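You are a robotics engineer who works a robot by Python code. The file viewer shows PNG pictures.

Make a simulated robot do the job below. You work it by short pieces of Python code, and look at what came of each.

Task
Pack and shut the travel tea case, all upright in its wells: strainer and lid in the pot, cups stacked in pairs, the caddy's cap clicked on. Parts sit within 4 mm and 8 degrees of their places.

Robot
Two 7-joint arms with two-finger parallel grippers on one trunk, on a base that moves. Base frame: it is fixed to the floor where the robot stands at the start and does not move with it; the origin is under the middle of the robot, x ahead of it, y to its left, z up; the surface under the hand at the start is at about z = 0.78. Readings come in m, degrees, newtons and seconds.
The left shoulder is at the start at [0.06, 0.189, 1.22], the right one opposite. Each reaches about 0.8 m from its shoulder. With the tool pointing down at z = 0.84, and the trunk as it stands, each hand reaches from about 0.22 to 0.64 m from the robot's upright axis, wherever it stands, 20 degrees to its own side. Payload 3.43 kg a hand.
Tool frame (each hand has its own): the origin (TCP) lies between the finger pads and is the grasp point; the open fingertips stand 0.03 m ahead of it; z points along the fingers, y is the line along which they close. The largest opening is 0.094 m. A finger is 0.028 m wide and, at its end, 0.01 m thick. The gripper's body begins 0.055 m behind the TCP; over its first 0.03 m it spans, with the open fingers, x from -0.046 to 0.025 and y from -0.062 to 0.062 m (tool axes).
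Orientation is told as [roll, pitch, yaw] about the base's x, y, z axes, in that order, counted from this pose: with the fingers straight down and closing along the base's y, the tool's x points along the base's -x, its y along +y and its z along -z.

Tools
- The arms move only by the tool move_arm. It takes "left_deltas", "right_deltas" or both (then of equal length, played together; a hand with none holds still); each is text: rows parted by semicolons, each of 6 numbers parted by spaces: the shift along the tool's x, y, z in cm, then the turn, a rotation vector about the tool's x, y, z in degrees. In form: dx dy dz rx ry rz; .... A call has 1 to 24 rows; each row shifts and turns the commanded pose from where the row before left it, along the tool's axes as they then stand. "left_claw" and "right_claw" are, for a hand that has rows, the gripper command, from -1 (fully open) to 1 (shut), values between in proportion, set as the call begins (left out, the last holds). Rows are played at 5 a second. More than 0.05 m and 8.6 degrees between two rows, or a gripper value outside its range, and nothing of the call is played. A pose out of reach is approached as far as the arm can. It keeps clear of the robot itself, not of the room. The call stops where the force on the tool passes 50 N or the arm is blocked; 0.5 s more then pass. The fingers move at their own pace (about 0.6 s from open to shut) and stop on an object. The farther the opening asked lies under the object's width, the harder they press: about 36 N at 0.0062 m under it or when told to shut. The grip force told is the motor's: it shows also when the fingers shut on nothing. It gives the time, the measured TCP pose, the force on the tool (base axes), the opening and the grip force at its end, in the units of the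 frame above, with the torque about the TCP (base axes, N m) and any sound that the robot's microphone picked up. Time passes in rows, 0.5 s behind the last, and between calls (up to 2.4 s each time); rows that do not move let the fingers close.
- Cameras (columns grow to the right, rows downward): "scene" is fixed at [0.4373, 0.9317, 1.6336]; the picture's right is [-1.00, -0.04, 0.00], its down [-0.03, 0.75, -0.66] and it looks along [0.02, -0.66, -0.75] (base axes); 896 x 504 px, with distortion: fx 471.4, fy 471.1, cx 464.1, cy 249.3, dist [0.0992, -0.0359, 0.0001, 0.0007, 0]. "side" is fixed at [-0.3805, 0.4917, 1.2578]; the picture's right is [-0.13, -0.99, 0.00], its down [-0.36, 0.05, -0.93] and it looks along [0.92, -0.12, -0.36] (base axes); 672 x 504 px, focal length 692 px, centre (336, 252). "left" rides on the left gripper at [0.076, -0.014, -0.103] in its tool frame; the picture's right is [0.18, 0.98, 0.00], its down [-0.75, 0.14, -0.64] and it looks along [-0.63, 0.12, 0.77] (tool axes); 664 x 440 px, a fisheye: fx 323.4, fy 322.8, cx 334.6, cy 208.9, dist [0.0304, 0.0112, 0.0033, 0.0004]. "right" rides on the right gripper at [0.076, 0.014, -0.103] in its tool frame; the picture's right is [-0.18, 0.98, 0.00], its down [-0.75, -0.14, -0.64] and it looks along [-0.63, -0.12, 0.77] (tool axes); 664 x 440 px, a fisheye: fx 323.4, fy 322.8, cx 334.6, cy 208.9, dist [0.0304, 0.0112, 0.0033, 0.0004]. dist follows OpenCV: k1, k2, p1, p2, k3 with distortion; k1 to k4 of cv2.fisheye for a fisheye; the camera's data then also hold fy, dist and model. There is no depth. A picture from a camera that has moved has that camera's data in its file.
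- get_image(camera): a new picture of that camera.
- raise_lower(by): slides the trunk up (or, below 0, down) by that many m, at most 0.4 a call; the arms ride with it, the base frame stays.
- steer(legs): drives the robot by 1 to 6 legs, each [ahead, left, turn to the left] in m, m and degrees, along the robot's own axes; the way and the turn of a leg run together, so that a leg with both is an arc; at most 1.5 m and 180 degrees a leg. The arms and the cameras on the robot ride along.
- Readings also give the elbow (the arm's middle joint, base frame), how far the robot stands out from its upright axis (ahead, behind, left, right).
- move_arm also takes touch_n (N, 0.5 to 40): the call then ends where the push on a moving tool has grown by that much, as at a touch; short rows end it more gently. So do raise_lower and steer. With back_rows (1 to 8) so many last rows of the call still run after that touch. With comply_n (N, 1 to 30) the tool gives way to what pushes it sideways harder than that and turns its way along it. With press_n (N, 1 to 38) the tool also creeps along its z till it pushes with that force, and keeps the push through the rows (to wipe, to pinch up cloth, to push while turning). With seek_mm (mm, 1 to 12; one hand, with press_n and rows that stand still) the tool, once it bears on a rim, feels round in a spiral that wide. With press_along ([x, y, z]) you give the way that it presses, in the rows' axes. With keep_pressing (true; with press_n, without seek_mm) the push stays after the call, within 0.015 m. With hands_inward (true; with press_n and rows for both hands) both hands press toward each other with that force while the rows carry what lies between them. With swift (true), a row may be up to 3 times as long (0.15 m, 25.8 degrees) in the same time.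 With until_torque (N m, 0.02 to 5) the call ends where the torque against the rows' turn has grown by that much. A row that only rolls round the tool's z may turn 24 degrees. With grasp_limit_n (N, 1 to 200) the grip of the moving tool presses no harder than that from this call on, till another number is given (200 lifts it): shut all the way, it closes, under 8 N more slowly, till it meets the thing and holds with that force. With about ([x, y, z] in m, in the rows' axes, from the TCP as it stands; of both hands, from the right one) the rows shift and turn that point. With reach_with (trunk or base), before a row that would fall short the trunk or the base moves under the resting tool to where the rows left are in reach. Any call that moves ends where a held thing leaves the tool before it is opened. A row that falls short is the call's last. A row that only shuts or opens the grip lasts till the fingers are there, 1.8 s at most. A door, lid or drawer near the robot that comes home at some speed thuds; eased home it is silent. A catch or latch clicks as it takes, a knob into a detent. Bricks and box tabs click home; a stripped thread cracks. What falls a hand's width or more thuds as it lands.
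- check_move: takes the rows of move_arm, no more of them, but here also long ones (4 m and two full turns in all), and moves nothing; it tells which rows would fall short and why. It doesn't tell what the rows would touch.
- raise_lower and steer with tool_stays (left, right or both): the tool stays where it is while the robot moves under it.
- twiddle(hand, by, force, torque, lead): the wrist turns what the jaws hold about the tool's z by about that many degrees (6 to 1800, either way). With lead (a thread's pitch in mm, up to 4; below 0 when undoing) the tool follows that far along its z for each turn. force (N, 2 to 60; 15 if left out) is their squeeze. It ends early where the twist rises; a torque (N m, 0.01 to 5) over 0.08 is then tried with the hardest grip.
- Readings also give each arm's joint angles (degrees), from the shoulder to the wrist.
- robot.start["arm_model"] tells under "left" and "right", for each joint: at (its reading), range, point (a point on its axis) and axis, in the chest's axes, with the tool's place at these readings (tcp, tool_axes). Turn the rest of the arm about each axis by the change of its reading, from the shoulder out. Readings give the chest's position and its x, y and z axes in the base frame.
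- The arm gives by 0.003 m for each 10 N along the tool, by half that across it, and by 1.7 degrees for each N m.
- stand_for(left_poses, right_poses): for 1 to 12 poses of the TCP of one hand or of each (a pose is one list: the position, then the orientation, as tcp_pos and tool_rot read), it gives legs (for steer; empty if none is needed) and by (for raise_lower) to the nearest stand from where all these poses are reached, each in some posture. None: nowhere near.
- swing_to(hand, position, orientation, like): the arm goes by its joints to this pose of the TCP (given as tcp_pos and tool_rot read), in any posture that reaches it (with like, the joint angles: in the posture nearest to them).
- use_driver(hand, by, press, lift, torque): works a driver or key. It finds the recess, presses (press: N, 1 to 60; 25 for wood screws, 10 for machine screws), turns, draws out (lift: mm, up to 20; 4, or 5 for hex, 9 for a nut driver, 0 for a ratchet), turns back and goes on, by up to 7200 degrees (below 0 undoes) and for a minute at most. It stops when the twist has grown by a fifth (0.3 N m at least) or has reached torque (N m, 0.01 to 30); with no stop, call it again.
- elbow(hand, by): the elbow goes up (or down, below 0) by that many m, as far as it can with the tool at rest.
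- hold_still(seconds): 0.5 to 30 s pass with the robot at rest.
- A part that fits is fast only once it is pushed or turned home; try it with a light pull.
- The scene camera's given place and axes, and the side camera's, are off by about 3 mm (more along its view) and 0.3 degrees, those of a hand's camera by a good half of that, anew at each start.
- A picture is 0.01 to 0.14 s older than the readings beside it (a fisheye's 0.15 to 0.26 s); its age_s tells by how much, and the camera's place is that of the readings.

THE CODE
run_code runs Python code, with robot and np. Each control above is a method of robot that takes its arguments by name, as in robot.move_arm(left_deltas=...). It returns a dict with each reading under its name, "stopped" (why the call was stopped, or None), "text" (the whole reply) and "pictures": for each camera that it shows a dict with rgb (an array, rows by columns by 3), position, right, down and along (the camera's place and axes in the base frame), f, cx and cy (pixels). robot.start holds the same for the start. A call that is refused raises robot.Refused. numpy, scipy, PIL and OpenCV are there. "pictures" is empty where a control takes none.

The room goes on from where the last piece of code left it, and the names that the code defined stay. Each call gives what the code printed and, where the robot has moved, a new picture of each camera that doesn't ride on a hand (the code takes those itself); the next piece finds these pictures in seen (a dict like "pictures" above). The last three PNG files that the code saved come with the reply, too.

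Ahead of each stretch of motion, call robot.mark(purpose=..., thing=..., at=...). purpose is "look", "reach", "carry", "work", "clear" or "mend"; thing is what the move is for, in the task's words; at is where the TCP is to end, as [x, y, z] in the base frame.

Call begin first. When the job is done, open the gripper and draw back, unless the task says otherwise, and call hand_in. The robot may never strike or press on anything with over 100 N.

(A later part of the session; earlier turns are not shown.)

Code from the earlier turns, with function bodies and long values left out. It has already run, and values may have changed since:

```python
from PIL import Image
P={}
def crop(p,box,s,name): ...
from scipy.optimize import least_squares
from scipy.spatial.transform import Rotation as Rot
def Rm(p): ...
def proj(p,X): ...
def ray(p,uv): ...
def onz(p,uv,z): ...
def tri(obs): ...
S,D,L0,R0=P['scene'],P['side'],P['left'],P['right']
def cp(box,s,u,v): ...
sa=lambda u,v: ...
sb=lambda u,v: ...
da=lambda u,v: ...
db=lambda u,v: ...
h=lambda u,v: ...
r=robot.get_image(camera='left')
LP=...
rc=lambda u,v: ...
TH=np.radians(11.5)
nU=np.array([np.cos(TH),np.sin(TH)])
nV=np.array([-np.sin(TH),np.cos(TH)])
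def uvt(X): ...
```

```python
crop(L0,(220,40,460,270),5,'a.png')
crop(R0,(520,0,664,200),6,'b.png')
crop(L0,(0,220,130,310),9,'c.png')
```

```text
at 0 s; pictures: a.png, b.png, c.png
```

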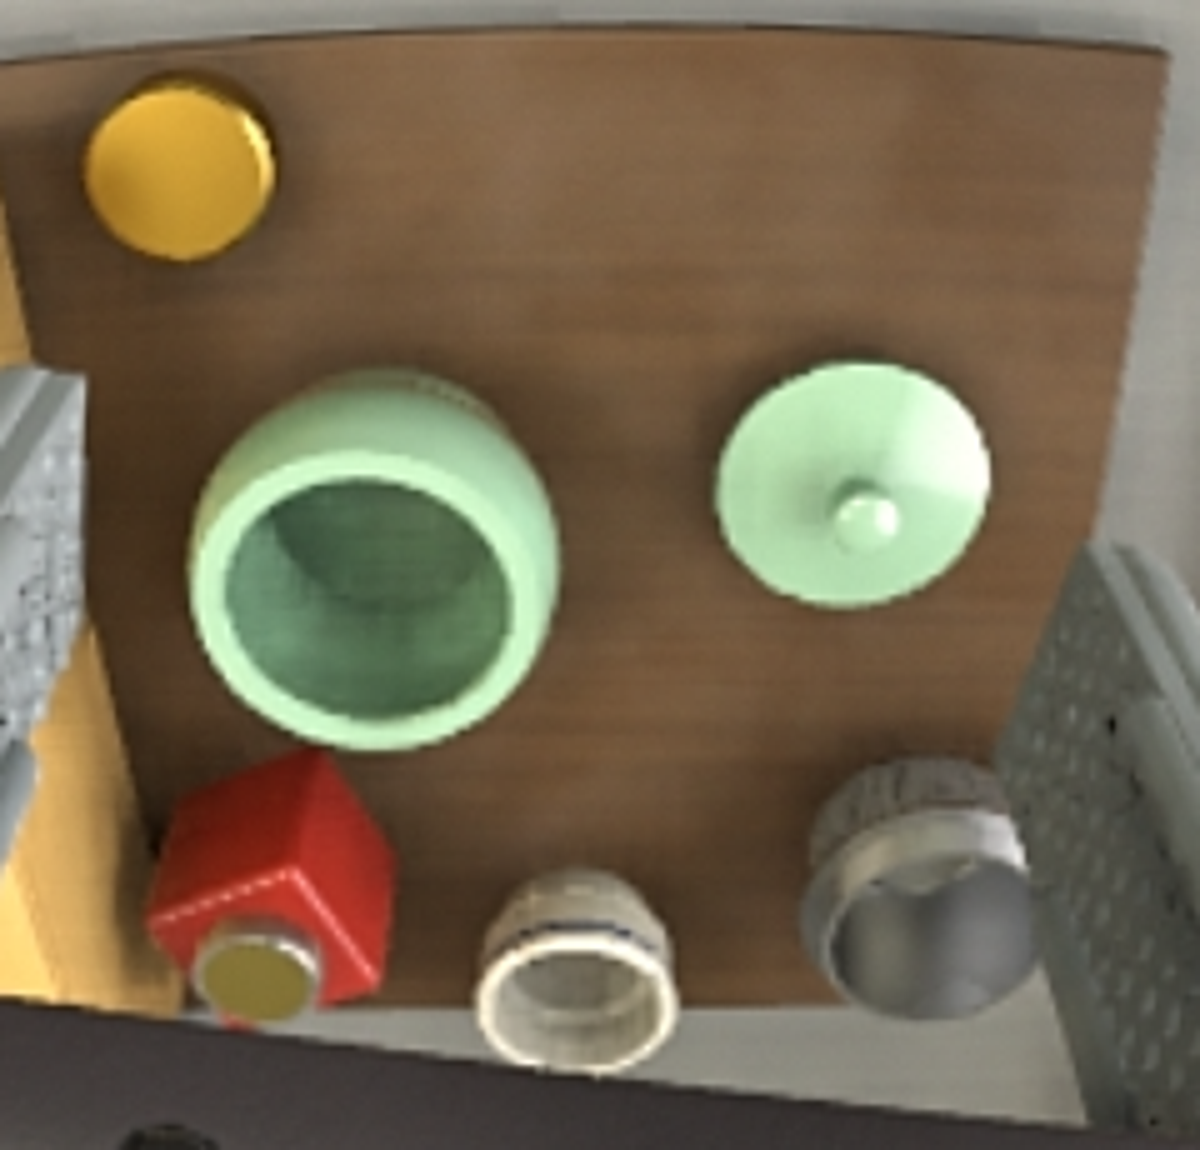

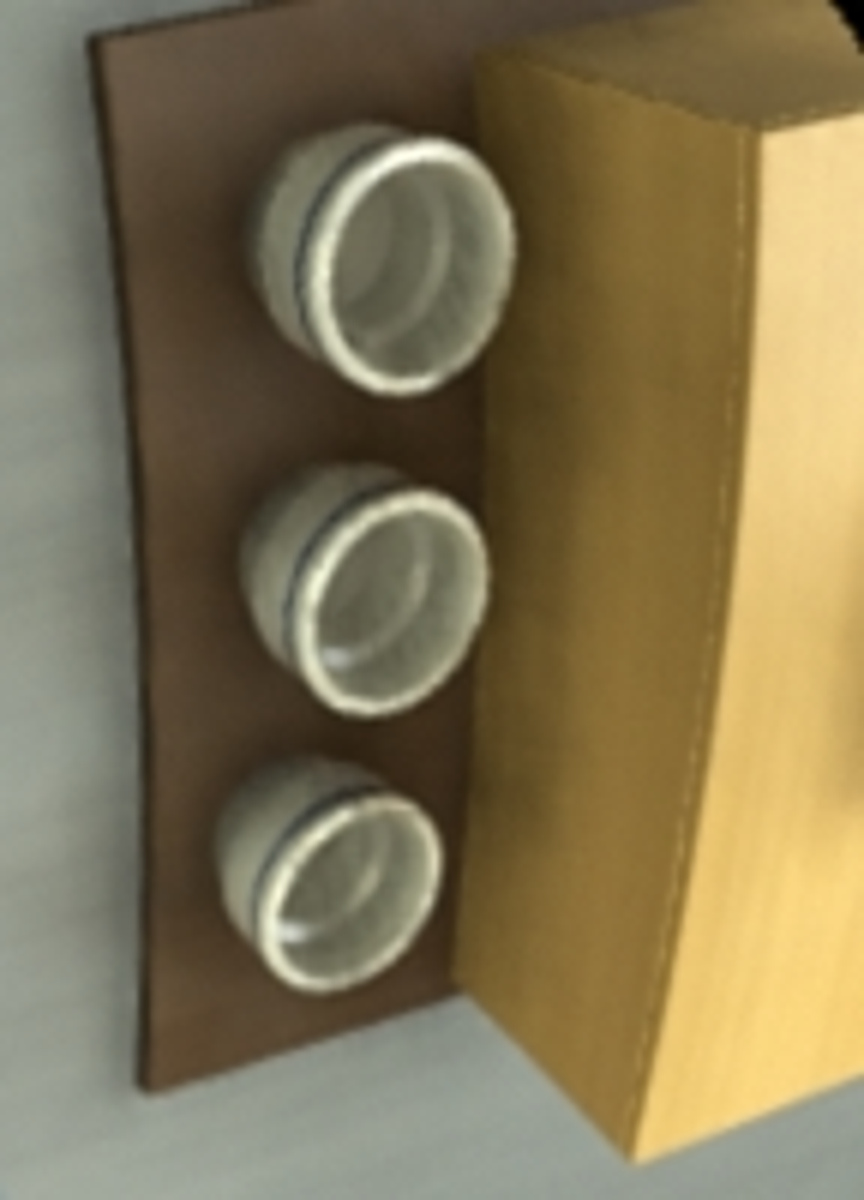

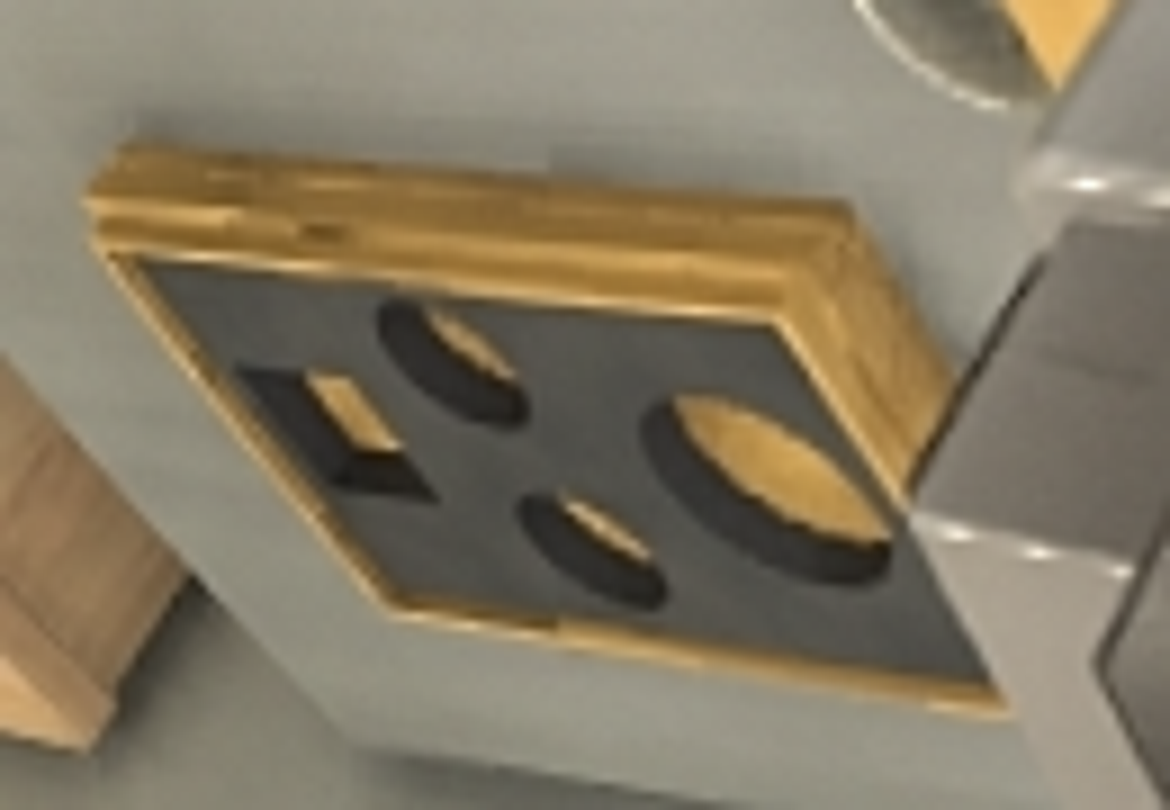

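```python
la=lambda u,v:cp((220,40),5,u,v)
ra=lambda u,v:cp((520,0),6,u,v)
lc=lambda u,v:cp((0,220),9,u,v)
OBS={
'matNL':{'S':sa(829,895),'D':(130,486.5),'L':la(1168,52)},
'matNR':{'S':sa(538,64),'D':db(808,1078),'L':h(79,136),'R':ra(100,38)},
'matFR':{'S':sa(82,116),'R':ra(148,1095)},
'cvNL':{'S':sa(656,307),'D':(361.5,366),'L':h(301,146)},
'cvNR':{'S':sa(568,86),'D':db(385,745),'L':h(98,185),'R':ra(762,132)},
'cvFL':{'S':sa(144,388),'D':(293,287)},
'cvFR':{'S':sa(104,148),'D':(393,265.5),'R':ra(635,1165)},
'cvbNL':{'S':sa(635,402),'D':(361,432),'L':h(348,105)},
'cvbNR':{'D':db(357,1115),'R':ra(474,50)},
'lipNL':{'S':sb(715,738),'D':db(415,368),'L':lc(780,318)},
'lipFL':{'S':sb(153,783),'D':db(188,191)},
'lipFR':{'S':sb(177,180),'D':db(878,113),'L':lc(392,612)},
'lipNR':{'S':sb(683,143),'L':lc(97,245)},
'botNL':{'S':sb(757,835),'D':db(402,472),'L':lc(850,203)},
'wPot':{'S':sb(437,636),'D':db(457,273),'L':lc(765,490)},
'wFar':{'S':sb(305,431),'D':db(645,202),'L':lc(592,551)},
'wNear':{'S':sb(567,413),'D':db(771,284),'L':lc(452,364)},
'wCad':{'S':sb(437,250),'D':db(912,217),'L':lc(335,433)},
'pot':{'S':sa(503,516),'D':da(842,370),'L':la(368,599)},
'str':{'S':sa(345,836),'D':da(230,277),'L':la(934,937)},
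'cup4':{'S':sa(233,657),'D':da(574,208),'L':la(577,1005)},
'cad':{'S':sa(283,468),'D':da(883,136),'L':la(257,982)},
'cadN':{'D':da(868,226),'L':la(292,873)},
'cap':{'S':sa(640,468),'D':da(1099,670),'L':la(176,174)},
'knob':{'S':sa(569,757),'D':da(396,549),'L':la(866,523)},
'lid':{'S':sa(565,774),'D':da(402,620),'L':la(853,485)},
'cup1':{'S':sa(479,86),'D':db(492,848),'R':ra(412,266)},
'cup2':{'S':sa(349,96),'R':ra(392,603)},
'cup3':{'S':sa(218,103),'R':ra(350,893)},
}
C0={'S':S,'D':D,'L':L0,'R':R0}
def adj(p,d):
    q=dict(p); R=Rot.from_rotvec(np.radians(d[3:6])).as_matrix(); M=Rm(p)
    q['position']=p['position']+d[:3]*1e-3; q['right'],q['down'],q['along']=R@M[0],R@M[1],R@M[2]; return q
names=list(OBS); X0=np.array([tri([(C0[c],np.array(uv)) for c,uv in OBS[n].items()])[0] for n in names])
sig={'S':[2.5]*3+[.25]*3,'D':[2.5]*3+[.25]*3,'L':[1.5]*3+[.18]*3,'R':[1.5]*3+[.18]*3}
def res(x):
    cams={c:adj(C0[c],x[6*i:6*i+6]) for i,c in enumerate('SDLR')}; X=dict(zip(names,x[24:].reshape(-1,3)*1e-3)); r=[]
    for n in names:
        for c,uv in OBS[n].items(): r+=list((proj(cams[c],X[n])[0]-uv)/0.5)
    for i,c in enumerate('SDLR'): r+=list(x[6*i:6*i+6]/sig[c])
    for g in (['matNL','matNR','matFR','cvbNL','cvbNR'],['cvNL','cvNR','cvFL','cvFR'],['cup1','cup2','cup3','cup4'],['lipNL','lipFL','lipFR','lipNR'],['wPot','wFar','wNear','wCad']):
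        z=np.array([X[n][2] for n in g]); r+=list((z-z.mean())/0.0003)
    return np.array(r)
o=least_squares(res,np.r_[np.zeros(24),X0.ravel()*1e3],loss='soft_l1',f_scale=1.5)
print(o.x[:24].reshape(4,6).round(2))
CORR={c:o.x[6*i:6*i+6] for i,c in enumerate('SDLR')}
CA={c:adj(C0[c],CORR[c]) for c in 'SDLR'}; XB=dict(zip(names,o.x[24:].reshape(-1,3)*1e-3))
for n in names: print(n,XB[n],uvt(XB[n]),{c:(proj(CA[c],XB[n])[0]-uv).round(1).tolist() for c,uv in OBS[n].items()})
```

```text
[[-0.51  0.37 -2.48 -0.17 -0.18  0.12]
 [-2.05 -0.18 -4.12 -0.12 -0.06 -0.03]
 [ 0.95  0.18  2.52  0.15 -0.07 -0.1 ]
 [-0.05 -0.25  0.07 -0.06 -0.13  0.02]]
matNL [0.2043 0.621  0.7827] [0.324  0.5678] {'S': [0.2, -0.5], 'D': [-0.1, 0.9], 'L': [-0.1, 0.8]}
matNR [0.3004 0.13   0.7825] [0.3202 0.0675] {'S': [-0.5, -0.5], 'D': [0.2, 0.2], 'L': [-0.1, 0.2], 'R': [0.7, -0.2]}
matFR [0.5745 0.1829 0.7825] [0.5994 0.0647] {'S': [0.4, -0.5], 'R': [0.4, 0.4]}
cvNL [0.2653 0.3766 0.8675] [0.3351 0.3162] {'S': [-0.1, 0.8], 'D': [-0.5, 0.6], 'L': [-0.9, 0.1]}
cvNR [0.299  0.2269 0.8675] [0.3382 0.1627] {'S': [-0.6, -0.3], 'D': [0.1, -0.4], 'L': [0.5, -0.3], 'R': [-0.1, -0.3]}
cvFL [0.5129 0.432  0.8673] [0.5888 0.3211] {'S': [0.5, 0.1], 'D': [-0.0, -7.2]}
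cvFR [0.5472 0.2816 0.8675] [0.5923 0.1668] {'S': [0.1, -0.1], 'D': [-0.2, -0.1], 'R': [-0.3, -0.1]}
cvbNL [0.2655 0.3759 0.7827] [0.3351 0.3154] {'S': [-1.1, 0.4], 'D': [-0.5, 0.0], 'L': [-0.7, -0.5]}
cvbNR [0.2995 0.2261 0.7827] [0.3386 0.1619] {'D': [-0.3, 0.1], 'R': [-0.4, -0.1]}
lipNL [0.6157 0.1051 0.8039] [ 0.6243 -0.0198] {'S': [0.3, 0.1], 'D': [-0.0, -0.3], 'L': [-0.1, 0.2]}
lipFL [0.7519 0.1281 0.8041] [ 0.7623 -0.0244] {'S': [-0.2, 0.6], 'D': [0.3, 0.2]}
lipFR [ 0.7918 -0.1086  0.804 ] [ 0.7542 -0.2643] {'S': [-0.1, -0.3], 'D': [-0.4, 0.1], 'L': [-0.4, -0.2]}
lipNR [ 0.6538 -0.1304  0.804 ] [ 0.6147 -0.2581] {'S': [-0.1, -0.1], 'L': [0.1, -0.1]}
botNL [0.6085 0.1094 0.7755] [ 0.6181 -0.0141] {'S': [-0.2, -0.3], 'D': [-0.3, 0.1], 'L': [-0.2, -0.2]}
wPot [0.6921 0.0652 0.7985] [ 0.6912 -0.0741] {'S': [0.2, -0.1], 'D': [0.0, -0.0], 'L': [0.0, 0.3]}
wFar [ 0.7397 -0.0113  0.7986] [ 0.7226 -0.1586] {'S': [0.0, -0.1], 'D': [-0.0, 0.0], 'L': [0.0, 0.0]}
wNear [ 0.6718 -0.0218  0.7986] [ 0.654  -0.1553] {'S': [-0.0, -0.1], 'D': [-0.1, 0.1], 'L': [-0.1, -0.0]}
wCad [ 0.7169 -0.0866  0.7986] [ 0.6852 -0.2278] {'S': [-0.1, 0.1], 'D': [0.2, 0.1], 'L': [0.3, -0.0]}
pot [0.341  0.4753 0.8348] [0.4289 0.3977] {'S': [0.4, 0.1], 'D': [0.1, 0.3], 'L': [0.0, 0.4]}
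str [0.4153 0.6255 0.8301] [0.5316 0.5301] {'S': [-0.1, 0.0], 'D': [0.7, 0.1], 'L': [0.7, 0.1]}
cup4 [0.4664 0.5428 0.8181] [0.5653 0.439 ] {'S': [-0.0, 0.1], 'D': [0.1, -0.2], 'L': [0.0, -0.1]}
cad [0.4465 0.4597 0.8445] [0.5292 0.3615] {'S': [-0.1, 0.1], 'D': [0.1, -0.4], 'L': [0.1, -0.3]}
cadN [0.4232 0.4651 0.8298] [0.5074 0.3714] {'D': [0.2, -0.0], 'L': [0.2, 0.0]}
cap [0.2673 0.4224 0.797 ] [0.3461 0.3606] {'S': [-0.1, -0.4], 'D': [0.1, 0.0], 'L': [0.3, 0.0]}
knob [0.3158 0.5792 0.8105] [0.425  0.5046] {'S': [0.0, 0.0], 'D': [0.0, -0.0], 'L': [-0.0, 0.0]}
lid [0.3158 0.5792 0.7916] [0.4249 0.5046] {'S': [-0.1, 0.2], 'D': [0.1, -0.2], 'L': [0.1, -0.2]}
cup1 [0.3398 0.1859 0.8181] [0.3701 0.1144] {'S': [0.2, 0.6], 'D': [0.1, -0.2], 'R': [-0.1, 0.0]}
cup2 [0.4153 0.1954 0.8181] [0.4459 0.1086] {'S': [0.2, 0.2], 'R': [-0.1, 0.1]}
cup3 [0.4909 0.2028 0.818 ] [0.5214 0.1009] {'S': [0.4, -0.0], 'R': [0.1, 0.3]}
at 0 s; pictures: none, as the robot has not moved
```

```python
from PIL import ImageDraw
from scipy.ndimage import map_coordinates, gaussian_filter
Sc,Dc,Lc,Rc=[CA[c] for c in 'SDLR']
def sil(p,uv,c):
    d=ray(p,uv); o=p['position']; t=((c[:2]-o[:2])@d[:2])/(d[:2]@d[:2]); X=o+t*d
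    return round(float(np.linalg.norm(X[:2]-c[:2])),4),round(float(X[2]),4)
def zcyl(p,uv,c,r,far=False):
    d=ray(p,uv); o=p['position']; a=d[:2]@d[:2]; b=2*(o[:2]-c[:2])@d[:2]; cc=(o[:2]-c[:2])@(o[:2]-c[:2])-r*r
    t=(-b+(1 if far else -1)*np.sqrt(max(b*b-4*a*cc,0)))/(2*a); return round(float(o[2]+t*d[2]),4)
def circ(c,r,z=None,a0=0,a1=360,n=73):
    a=np.radians(np.linspace(a0,a1,n)); z=c[2] if z is None else z
    return np.stack([c[0]+r*np.cos(a),c[1]+r*np.sin(a),np.full(n,z)],1)
def over(p,curves,name,box=None,s=None,mar=25,dots=None):
    cs=[proj(p,c) for c in curves]
    if box is None:
        a=np.vstack(cs); H,W=p['rgb'].shape[:2]
        box=(max(0,int(a[:,0].min()-mar)),max(0,int(a[:,1].min()-mar)),min(W,int(a[:,0].max()+mar)),min(H,int(a[:,1].max()+mar)))
    if s is None: s=max(1,int(1100/max(box[2]-box[0],box[3]-box[1])))
    im=Image.fromarray(p['rgb']).crop(box); im=im.resize((int(im.width*s),int(im.height*s)),Image.BICUBIC); dr=ImageDraw.Draw(im)
    cols=['red','blue','magenta','cyan','yellow','lime']
    for i,c in enumerate(cs):
        q=(c+0.5-np.array(box[:2]))*s
        for x,y in q: dr.ellipse([x-1.2,y-1.2,x+1.2,y+1.2],fill=cols[i%6])
    im.save(name); print(name,'box',box,'s',s)
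def two(n,a,b): 
    A,B=sil(Dc,a,XB[n]),sil(Dc,b,XB[n]); return round((A[0]+B[0])/2,4),A,B
print('pot belly',two('pot',da(675,450),da(1013,420)),'foot',two('pot',da(711,555),da(986,540)),'inner',two('pot',da(716,380),da(968,362)))
print(' foot bottom z',zcyl(Dc,da(845,629),XB['pot'],0.0335),'foot top z',zcyl(Dc,da(845,574),XB['pot'],0.0335))
print('str collar',two('str',da(112,297),da(349,268)),'flange',two('str',da(91,340),da(372,305)),'basket',two('str',da(126,425),da(360,400)))
print(' flange z',zcyl(Dc,da(235,387),XB['str'],0.0365),'bottom',zcyl(Dc,da(240,474),XB['str'],0.0305))
print('cup band',two('cup4',da(473,225),da(676,215)),'foot',two('cup4',da(499,315),da(661,300)),'inner',two('cup4',da(488,212),da(659,197)))
print(' band bottom',zcyl(Dc,da(578,314),XB['cup4'],0.0275),'bottom',zcyl(Dc,da(580,353),XB['cup4'],0.022))
print('cap',two('cap',da(1011,692),da(1188,680)),zcyl(Dc,da(1100,778),XB['cap'],0.02))
print('neck',two('cad',da(822,160),da(945,155)),zcyl(Dc,da(883,190),XB['cad'],0.016))
print('lid',two('lid',da(260,635),da(542,603)),'knob',two('knob',da(363,560),da(431,555)),two('knob',da(372,595),da(428,592)),zcyl(Dc,da(400,610),XB['lid'],0.007),zcyl(Dc,da(400,705),XB['lid'],0.033))
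for n,pts in [('wPot',[db(337,262),db(577,283),db(457,229),db(470,319)]),('wFar',[db(569,194),db(720,208)]),('wNear',[db(690,278),db(852,291)])]:
    print(n,[round(float(np.linalg.norm(onz(Dc,q,0.7986)[:2]-XB[n][:2])),4) for q in pts])
for q in [db(805,196),db(932,180),db(1021,237)]: print(uvt(onz(Dc,q,.7986)))
for q in [sb(350,203),sb(521,189),sb(524,302),sb(348,316)]: print(uvt(onz(Sc,q,.7986)))
print('caddy top corners')
for p,q in [(Dc,da(770,168)),(Dc,da(868,226)),(Dc,da(1001,176)),(Lc,la(152,922)),(Lc,la(292,873)),(Lc,la(382,988)),(Sc,sa(220,468)),(Sc,sa(295,430)),(Sc,sa(347,490)),(Sc,sa(268,532))]: print(onz(p,q,.831),uvt(onz(p,q,.831)))
crop(D,(340,265,420,335),12,'a.png'); crop(S,(465,255,520,290),16,'b.png')
```

```text
pot belly (0.0403, (0.0403, 0.8172), (0.0402, 0.8203)) foot (0.0331, (0.0332, 0.7872), (0.0331, 0.7868)) inner (0.0297, (0.0298, 0.835), (0.0297, 0.8362))
 foot bottom z 0.7855 foot top z 0.8005
str collar (0.0289, (0.0295, 0.83), (0.0283, 0.8289)) flange (0.0345, (0.0357, 0.8191), (0.0332, 0.8177)) basket (0.029, (0.0299, 0.7933), (0.028, 0.7905))
 flange z 0.8195 bottom 0.7915
cup band (0.027, (0.0271, 0.8158), (0.027, 0.8135)) foot (0.0219, (0.0221, 0.7877), (0.0216, 0.7877)) inner (0.0228, (0.0229, 0.8192), (0.0227, 0.8193))
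 band bottom 0.8006 bottom 0.7857
cap (0.0198, (0.0198, 0.792), (0.0198, 0.7945)) 0.783
neck (0.0163, (0.0165, 0.8378), (0.0161, 0.8378)) 0.8362
lid (0.0319, (0.0319, 0.7937), (0.0318, 0.7915)) knob (0.0076, (0.0075, 0.8089), (0.0077, 0.8077)) (0.0063, (0.0063, 0.7992), (0.0063, 0.7979)) 0.7987 0.7911
wPot [0.0344, 0.034, 0.0355, 0.0352]
wFar [0.0225, 0.022]
wNear [0.0225, 0.0227]
[ 0.7112 -0.2079]
[ 0.7103 -0.2534]
[ 0.6615 -0.2483]
[ 0.7078 -0.2525]
[ 0.6607 -0.2513]
[ 0.6627 -0.2023]
[ 0.71   -0.2038]
caddy top corners
[0.4573 0.49   0.831 ] [0.5458 0.3889]
[0.4208 0.4655 0.831 ] [0.5052 0.3723]
[0.4447 0.4289 0.831 ] [0.5213 0.3316]
[0.445  0.4309 0.831 ] [0.5219 0.3335]
[0.4221 0.4649 0.831 ] [0.5063 0.3714]
[0.4568 0.4904 0.831 ] [0.5455 0.3895]
[0.477  0.4525 0.831 ] [0.5576 0.3483]
[0.4411 0.4297 0.831 ] [0.518  0.3331]
[0.4153 0.4622 0.831 ] [0.4991 0.3701]
[0.4524 0.486  0.831 ] [0.5403 0.3861]
at 0 s; pictures: a.png, b.png
```

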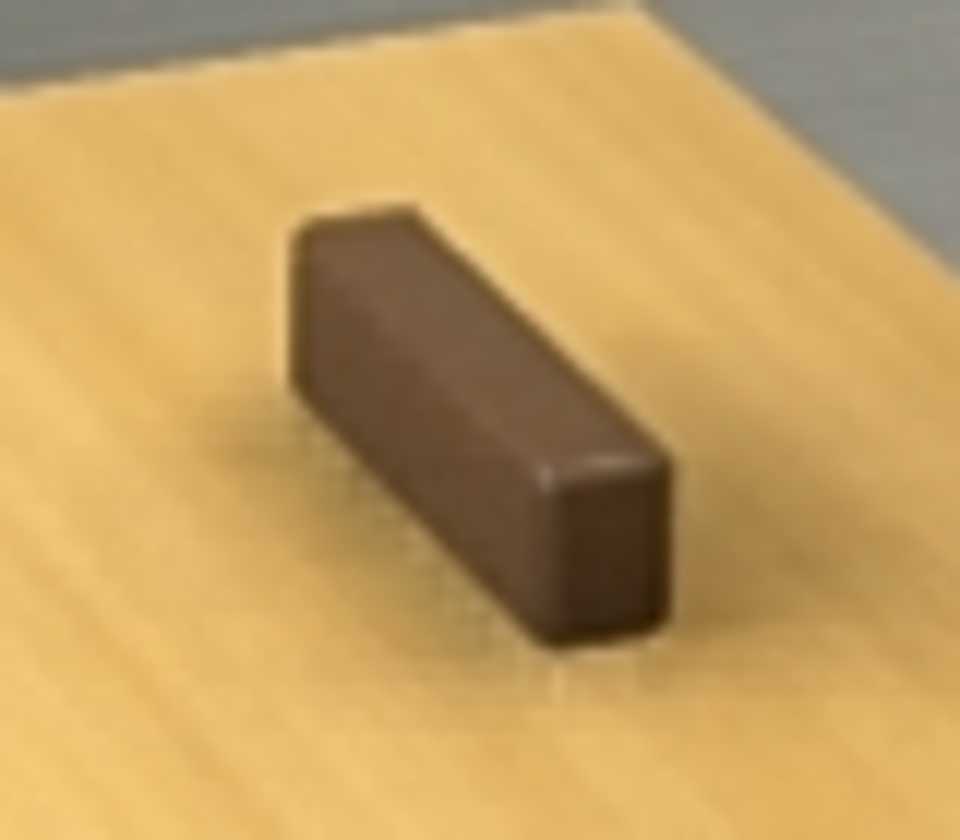

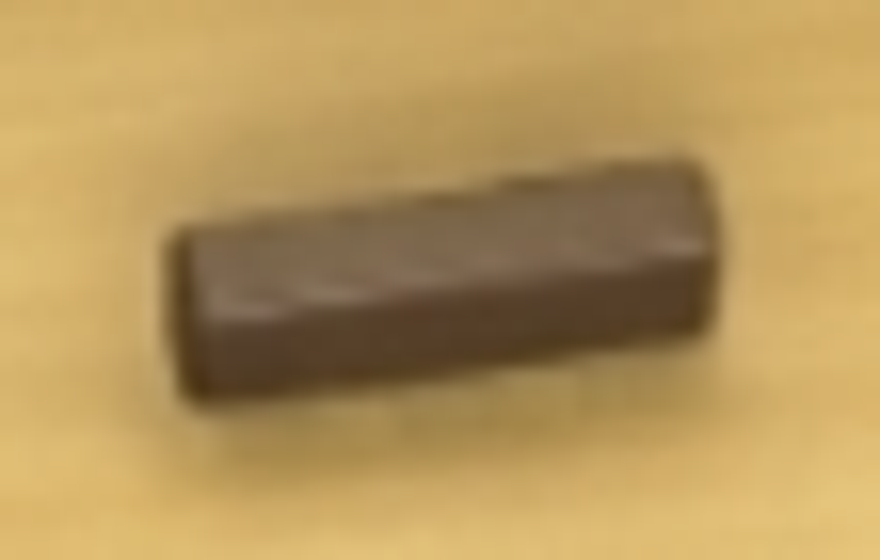

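```python
R00=np.diag([-1.,1,-1])
def Rt(rpy): return Rot.from_euler('xyz',rpy,degrees=True).as_matrix()@R00
def seg(a,b,n=12): return np.linspace(a,b,n)
def poly(pts,n=12,closed=True):
    pts=[np.array(q,float) for q in pts]; m=len(pts)
    return np.vstack([seg(pts[i],pts[(i+1)%m],n) for i in range(m if closed else m-1)])
def tips(pos,rpy,gap):
    R=Rt(rpy); out=[]
    for s in (1,-1):
        q=poly([[.014,s*gap/2,.03],[-.014,s*gap/2,.03],[-.014,s*(gap/2+.01),.03],[.014,s*(gap/2+.01),.03]])
        q=np.vstack([q,seg([.014,s*gap/2,.03],[.014,s*gap/2,0]),seg([-.014,s*gap/2,.03],[-.014,s*gap/2,0])])
        out.append(np.array(pos)+q@R.T)
    return out
st=robot.start
T=tips([0.2384,0.4999,1.0181],[0,0,0],0.094)
over(Dc,T,'a.png'); over(Sc,T,'b.png'); over(Lc,T,'c.png')
```

```text
a.png box (155, 218, 326, 314) s 6
b.png box (561, 256, 643, 373) s 9
c.png box (192, 84, 479, 254) s 3
at 0 s; pictures: a.png, b.png, c.png
```

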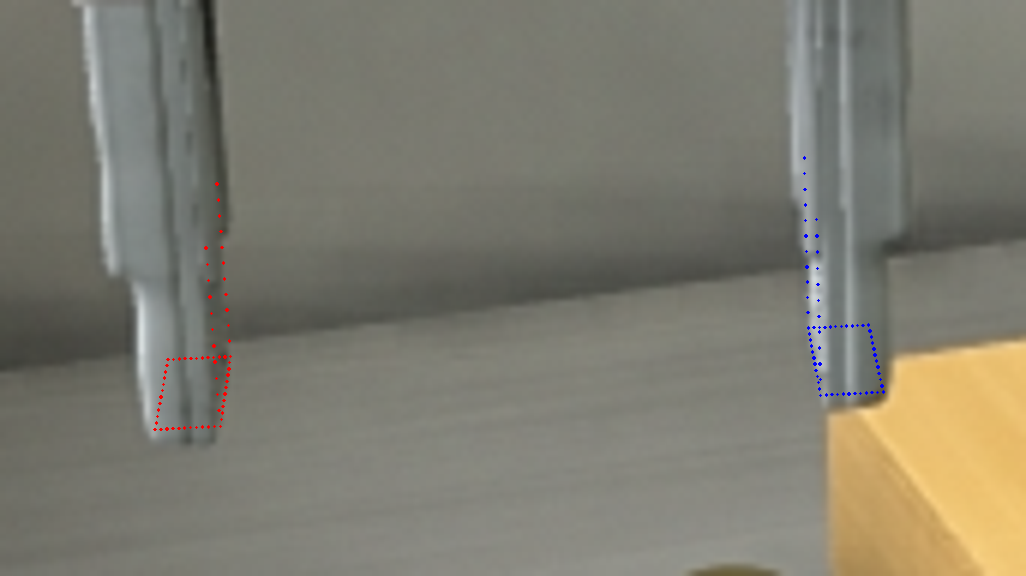

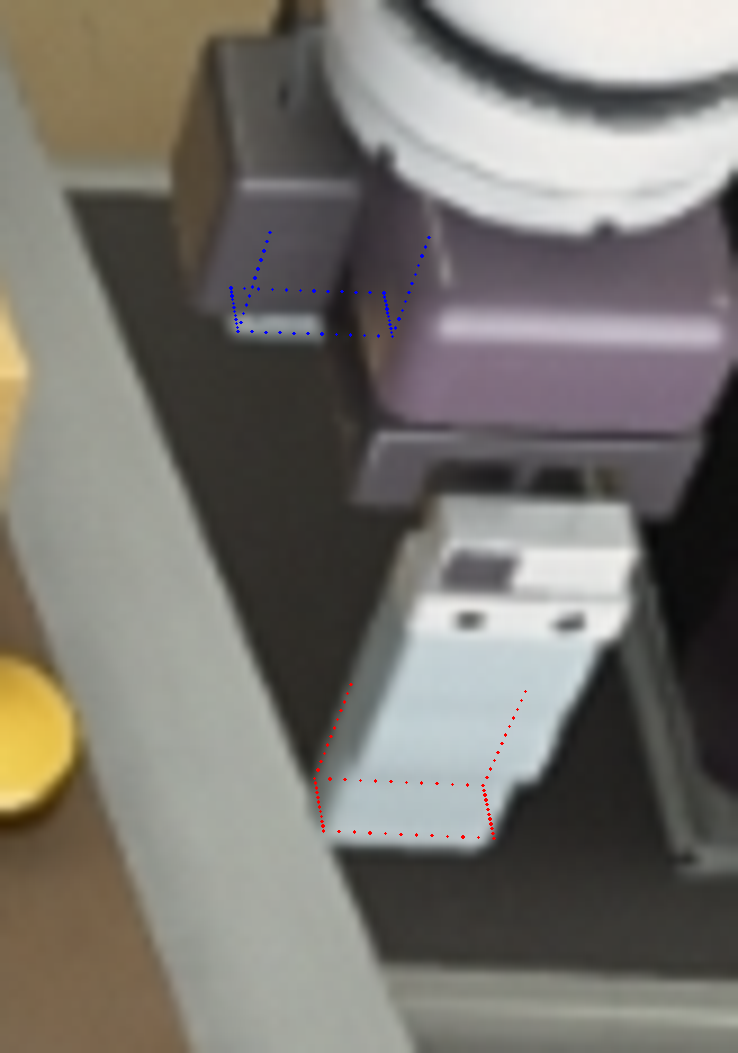

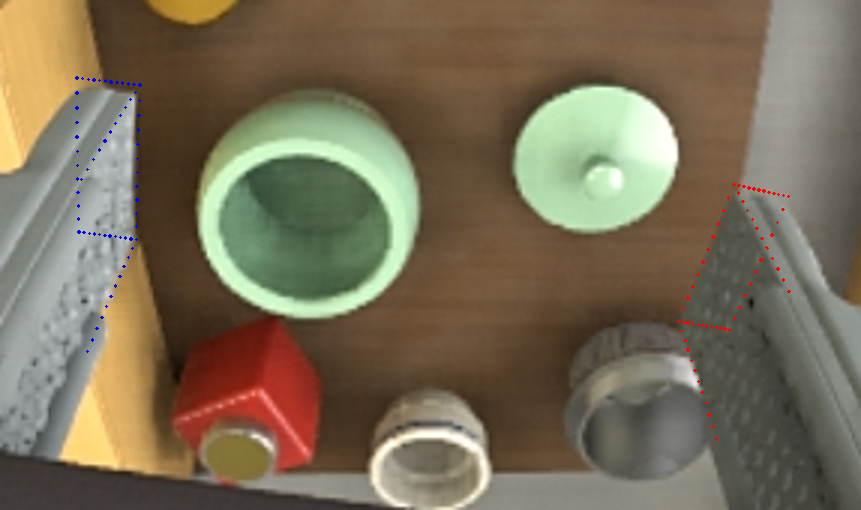

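```python
for c in 'SDLR': CORR[c]=CORR[c]+np.array([0,0,2.,0,0,0])
CA={c:adj(C0[c],CORR[c]) for c in 'SDLR'}; Sc,Dc,Lc,Rc=[CA[c] for c in 'SDLR']
for n in XB: XB[n]=XB[n]+np.array([0,0,.002])
CMD={'p':np.array([0.2384,0.4999,1.0181]),'yaw':0.0}
LOG=[]; PICS=[]
def claw(g): return float(np.clip(1-2*g/0.094,-1,1))
def plan(wps,blend=0.03,vmax=0.042,wmax=8.0,acc=0.016,start=None):
    # wps: [x,y,z,yaw]; rounded corners, eased ends
    k=vmax/wmax
    s0=np.r_[CMD['p'],CMD['yaw']] if start is None else np.array(start,float)
    W=np.array([s0]+[list(w) for w in wps],float); pts=[W[0]]
    for i in range(1,len(W)-1):
        a,b=W[i-1]-W[i],W[i+1]-W[i]; la_,lb=np.linalg.norm(a[:3]),np.linalg.norm(b[:3])
        bl=blend[i-1] if hasattr(blend,'__len__') else blend
        A=W[i]+a*min(.5,bl/max(la_,1e-9)); B=W[i]+b*min(.5,bl/max(lb,1e-9))
        pts+=list(np.linspace(pts[-1],A,40)[1:])
        for t in np.linspace(0,1,21)[1:]: pts.append((1-t)**2*A+2*t*(1-t)*W[i]+t*t*B)
    pts+=list(np.linspace(pts[-1],W[-1],40)[1:]); pts=np.array(pts); d=np.diff(pts,axis=0)
    s=np.r_[0,np.cumsum(np.maximum(np.linalg.norm(d[:,:3],axis=1),abs(d[:,3])*k)+1e-12)]; n=1
    while True:
        v=np.minimum(vmax,acc*np.minimum(np.arange(1,n+1),np.arange(n,0,-1))-acc*.3)
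        if v.sum()>=s[-1]: break
        n+=1
    ss=np.cumsum(v)/v.sum()*s[-1]
    return np.stack([np.interp(ss,s,pts[:,j]) for j in range(4)],1)
def rows_of(poses):
    p,y=CMD['p'].copy(),CMD['yaw']; out=[]
    for q in poses:
        d=Rt([0,0,y]).T@(q[:3]-p)*100
        out.append('%.4f %.4f %.4f 0 0 %.4f'%(d[0],d[1],d[2],-(q[3]-y))); p,y=q[:3],q[3]
    return out
def show(r):
    print('t',r.get('time'),'stop',r['stopped'],'| cmd',CMD['p'],round(CMD['yaw'],2),'| tcp',r['left_tcp_pos'],r['left_tool_rot'],'F',r['left_wrist_force'],'T',r['left_wrist_torque'],'gap',r['left_finger_gap'],'gf',r['left_gripper_force'],'J',r['left_joint angles'])
    known=('time','left_','right_','trunk','robot x','stands','chest')
    for l in r['text'].split('\n'):
        if not l.startswith(known): print('   >',l)
def play(poses,gap=None,still=0,**kw):
    global LAST
    rows=rows_of(poses)+['0 0 0 0 0 0']*still
    if gap is not None: kw['left_claw']=claw(gap)
    r=robot.move_arm(left_deltas=';'.join(rows),**kw)
    if len(poses): CMD['p']=np.array(poses[-1][:3]); CMD['yaw']=float(poses[-1][3])
    LOG.append((CMD['p'].copy(),CMD['yaw'],{k:v for k,v in r.items() if k!='pictures'})); LAST=r; show(r); return r
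def go(wps,gap=None,still=0,blend=0.03,vmax=0.042,acc=0.016,**kw): return play(plan(wps,blend,vmax,acc=acc),gap,still,**kw)
def snap(tag):
    p=robot.get_image(camera='left')['pictures']['left']; p=dict(p)
    p.update(tag=tag,cmd=CMD['p'].copy(),cyaw=CMD['yaw'],tcp=np.array(LAST['left_tcp_pos']),rot=np.array(LAST['left_tool_rot']),gap=LAST['left_finger_gap']); PICS.append(p)
    R=Rt(p['rot']); print(tag,'cam in tool',R.T@(p['position']-p['tcp']),'along',R.T@p['along'],'right',R.T@p['right']); return p
robot.mark(purpose='reach',thing='strainer',at=[0.415,0.6255,0.852])
go([[0.40,0.615,0.96,0],[0.415,0.6255,0.90,0]],gap=0.076,blend=0.06)
p1=snap('over strainer'); crop(p1,(0,0,664,300),2,'a.png')
```

```text
t 2.8 stop None | cmd [0.415  0.6255 0.9   ] 0.0 | tcp [0.4141, 0.6245, 0.9015] [-0.1, 0.1, 0.0] F [0.4, -0.2, 0.5] T [0.02, 0.06, 0.01] gap 0.0761 gf 0.0 J [50.9, 78.6, 5.2, 41.1, 0.0, 55.2, -50.9]
   > left joints allow a turn about the tool's z of: [120.0, -220.0]
over strainer cam in tool [ 0.0762 -0.016  -0.102 ] along [-0.6318  0.1184  0.7661] right [ 0.1834  0.983  -0.0005]
at 3 s; pictures: scene, side, a.png
```

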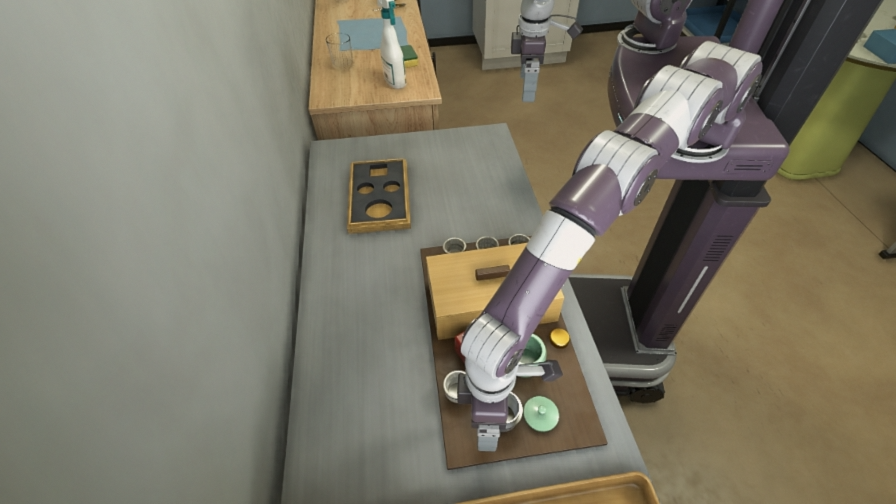

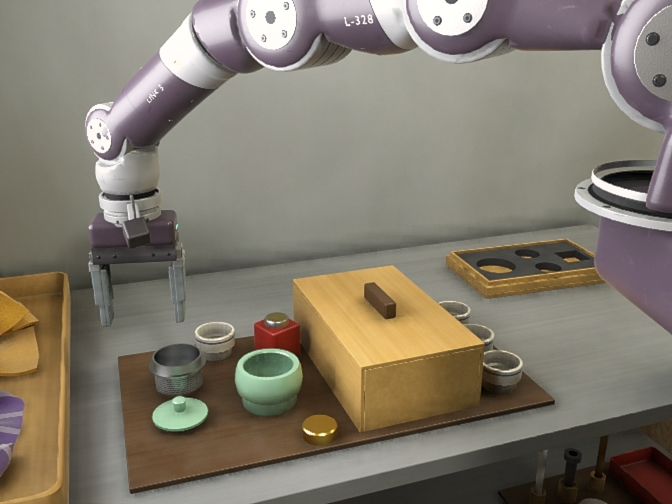

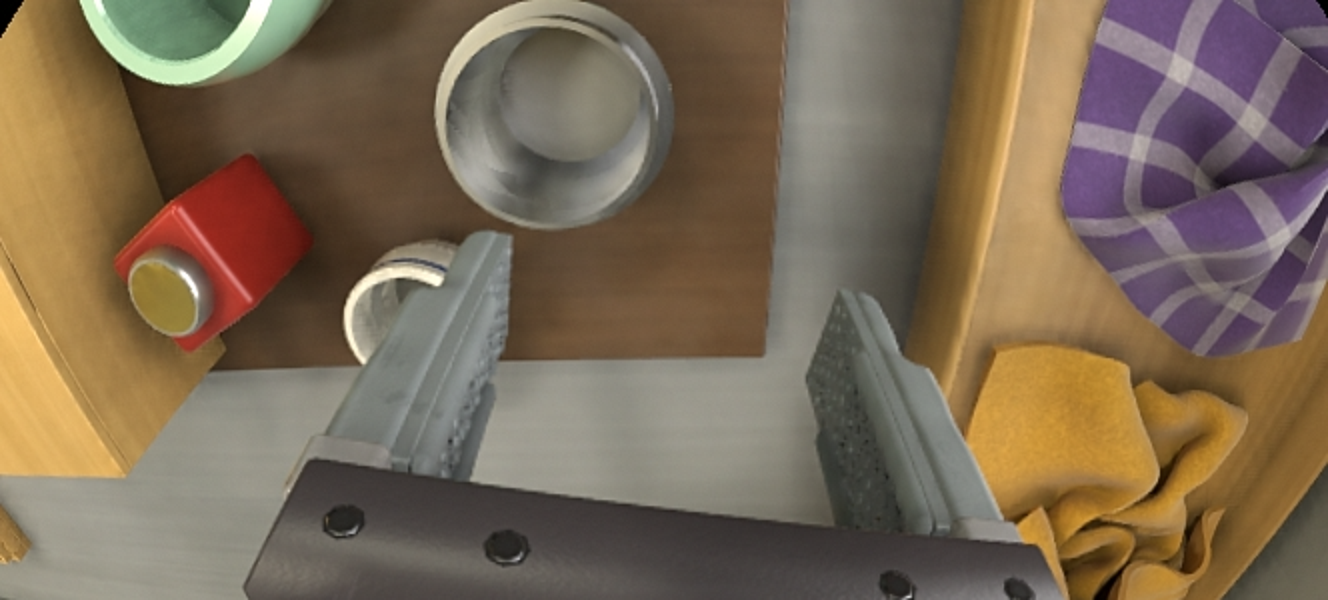

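```python
# hand camera mount (tool frame), from the mean of the given data
al=np.array([-0.6305,0.1172,0.7673]); rt=np.array([0.1838,0.983,0.0]); al/=np.linalg.norm(al); rt-=al*(al@rt); rt/=np.linalg.norm(rt)
M0=np.array([rt,np.cross(al,rt),al]); T0=np.array([0.076,-0.014,-0.103]); MNT=np.zeros(6)
def hc(p,mnt=None,pos=None,rpy=None):
    m=MNT if mnt is None else mnt
    R=Rt([0,0,p['cyaw']] if rpy is None else rpy); M=(R@Rot.from_rotvec(np.radians(m[3:])).as_matrix()@M0.T).T
    q=dict(p); q['position']=(p['cmd'] if pos is None else pos)+R@(T0+m[:3]*1e-3); q['right'],q['down'],q['along']=M; return q
def fixed():
    return adj(robot.get_image(camera='scene')['pictures']['scene'],CORR['S']),adj(robot.get_image(camera='side')['pictures']['side'],CORR['D'])
S1,D1=adj(seen['scene'],CORR['S']),adj(seen['side'],CORR['D'])
crop(p1,(40,0,420,200),3.5,'a.png'); crop(D1,(85,280,245,440),7,'b.png')
d=np.abs(D1['rgb'].astype(int)-D['rgb'].astype(int)).sum(2); crop(np.clip(d*2,0,255).astype('uint8'),(0,220,672,504),2,'c.png')
```

```text
at 3 s; pictures: a.png, b.png, c.png
```

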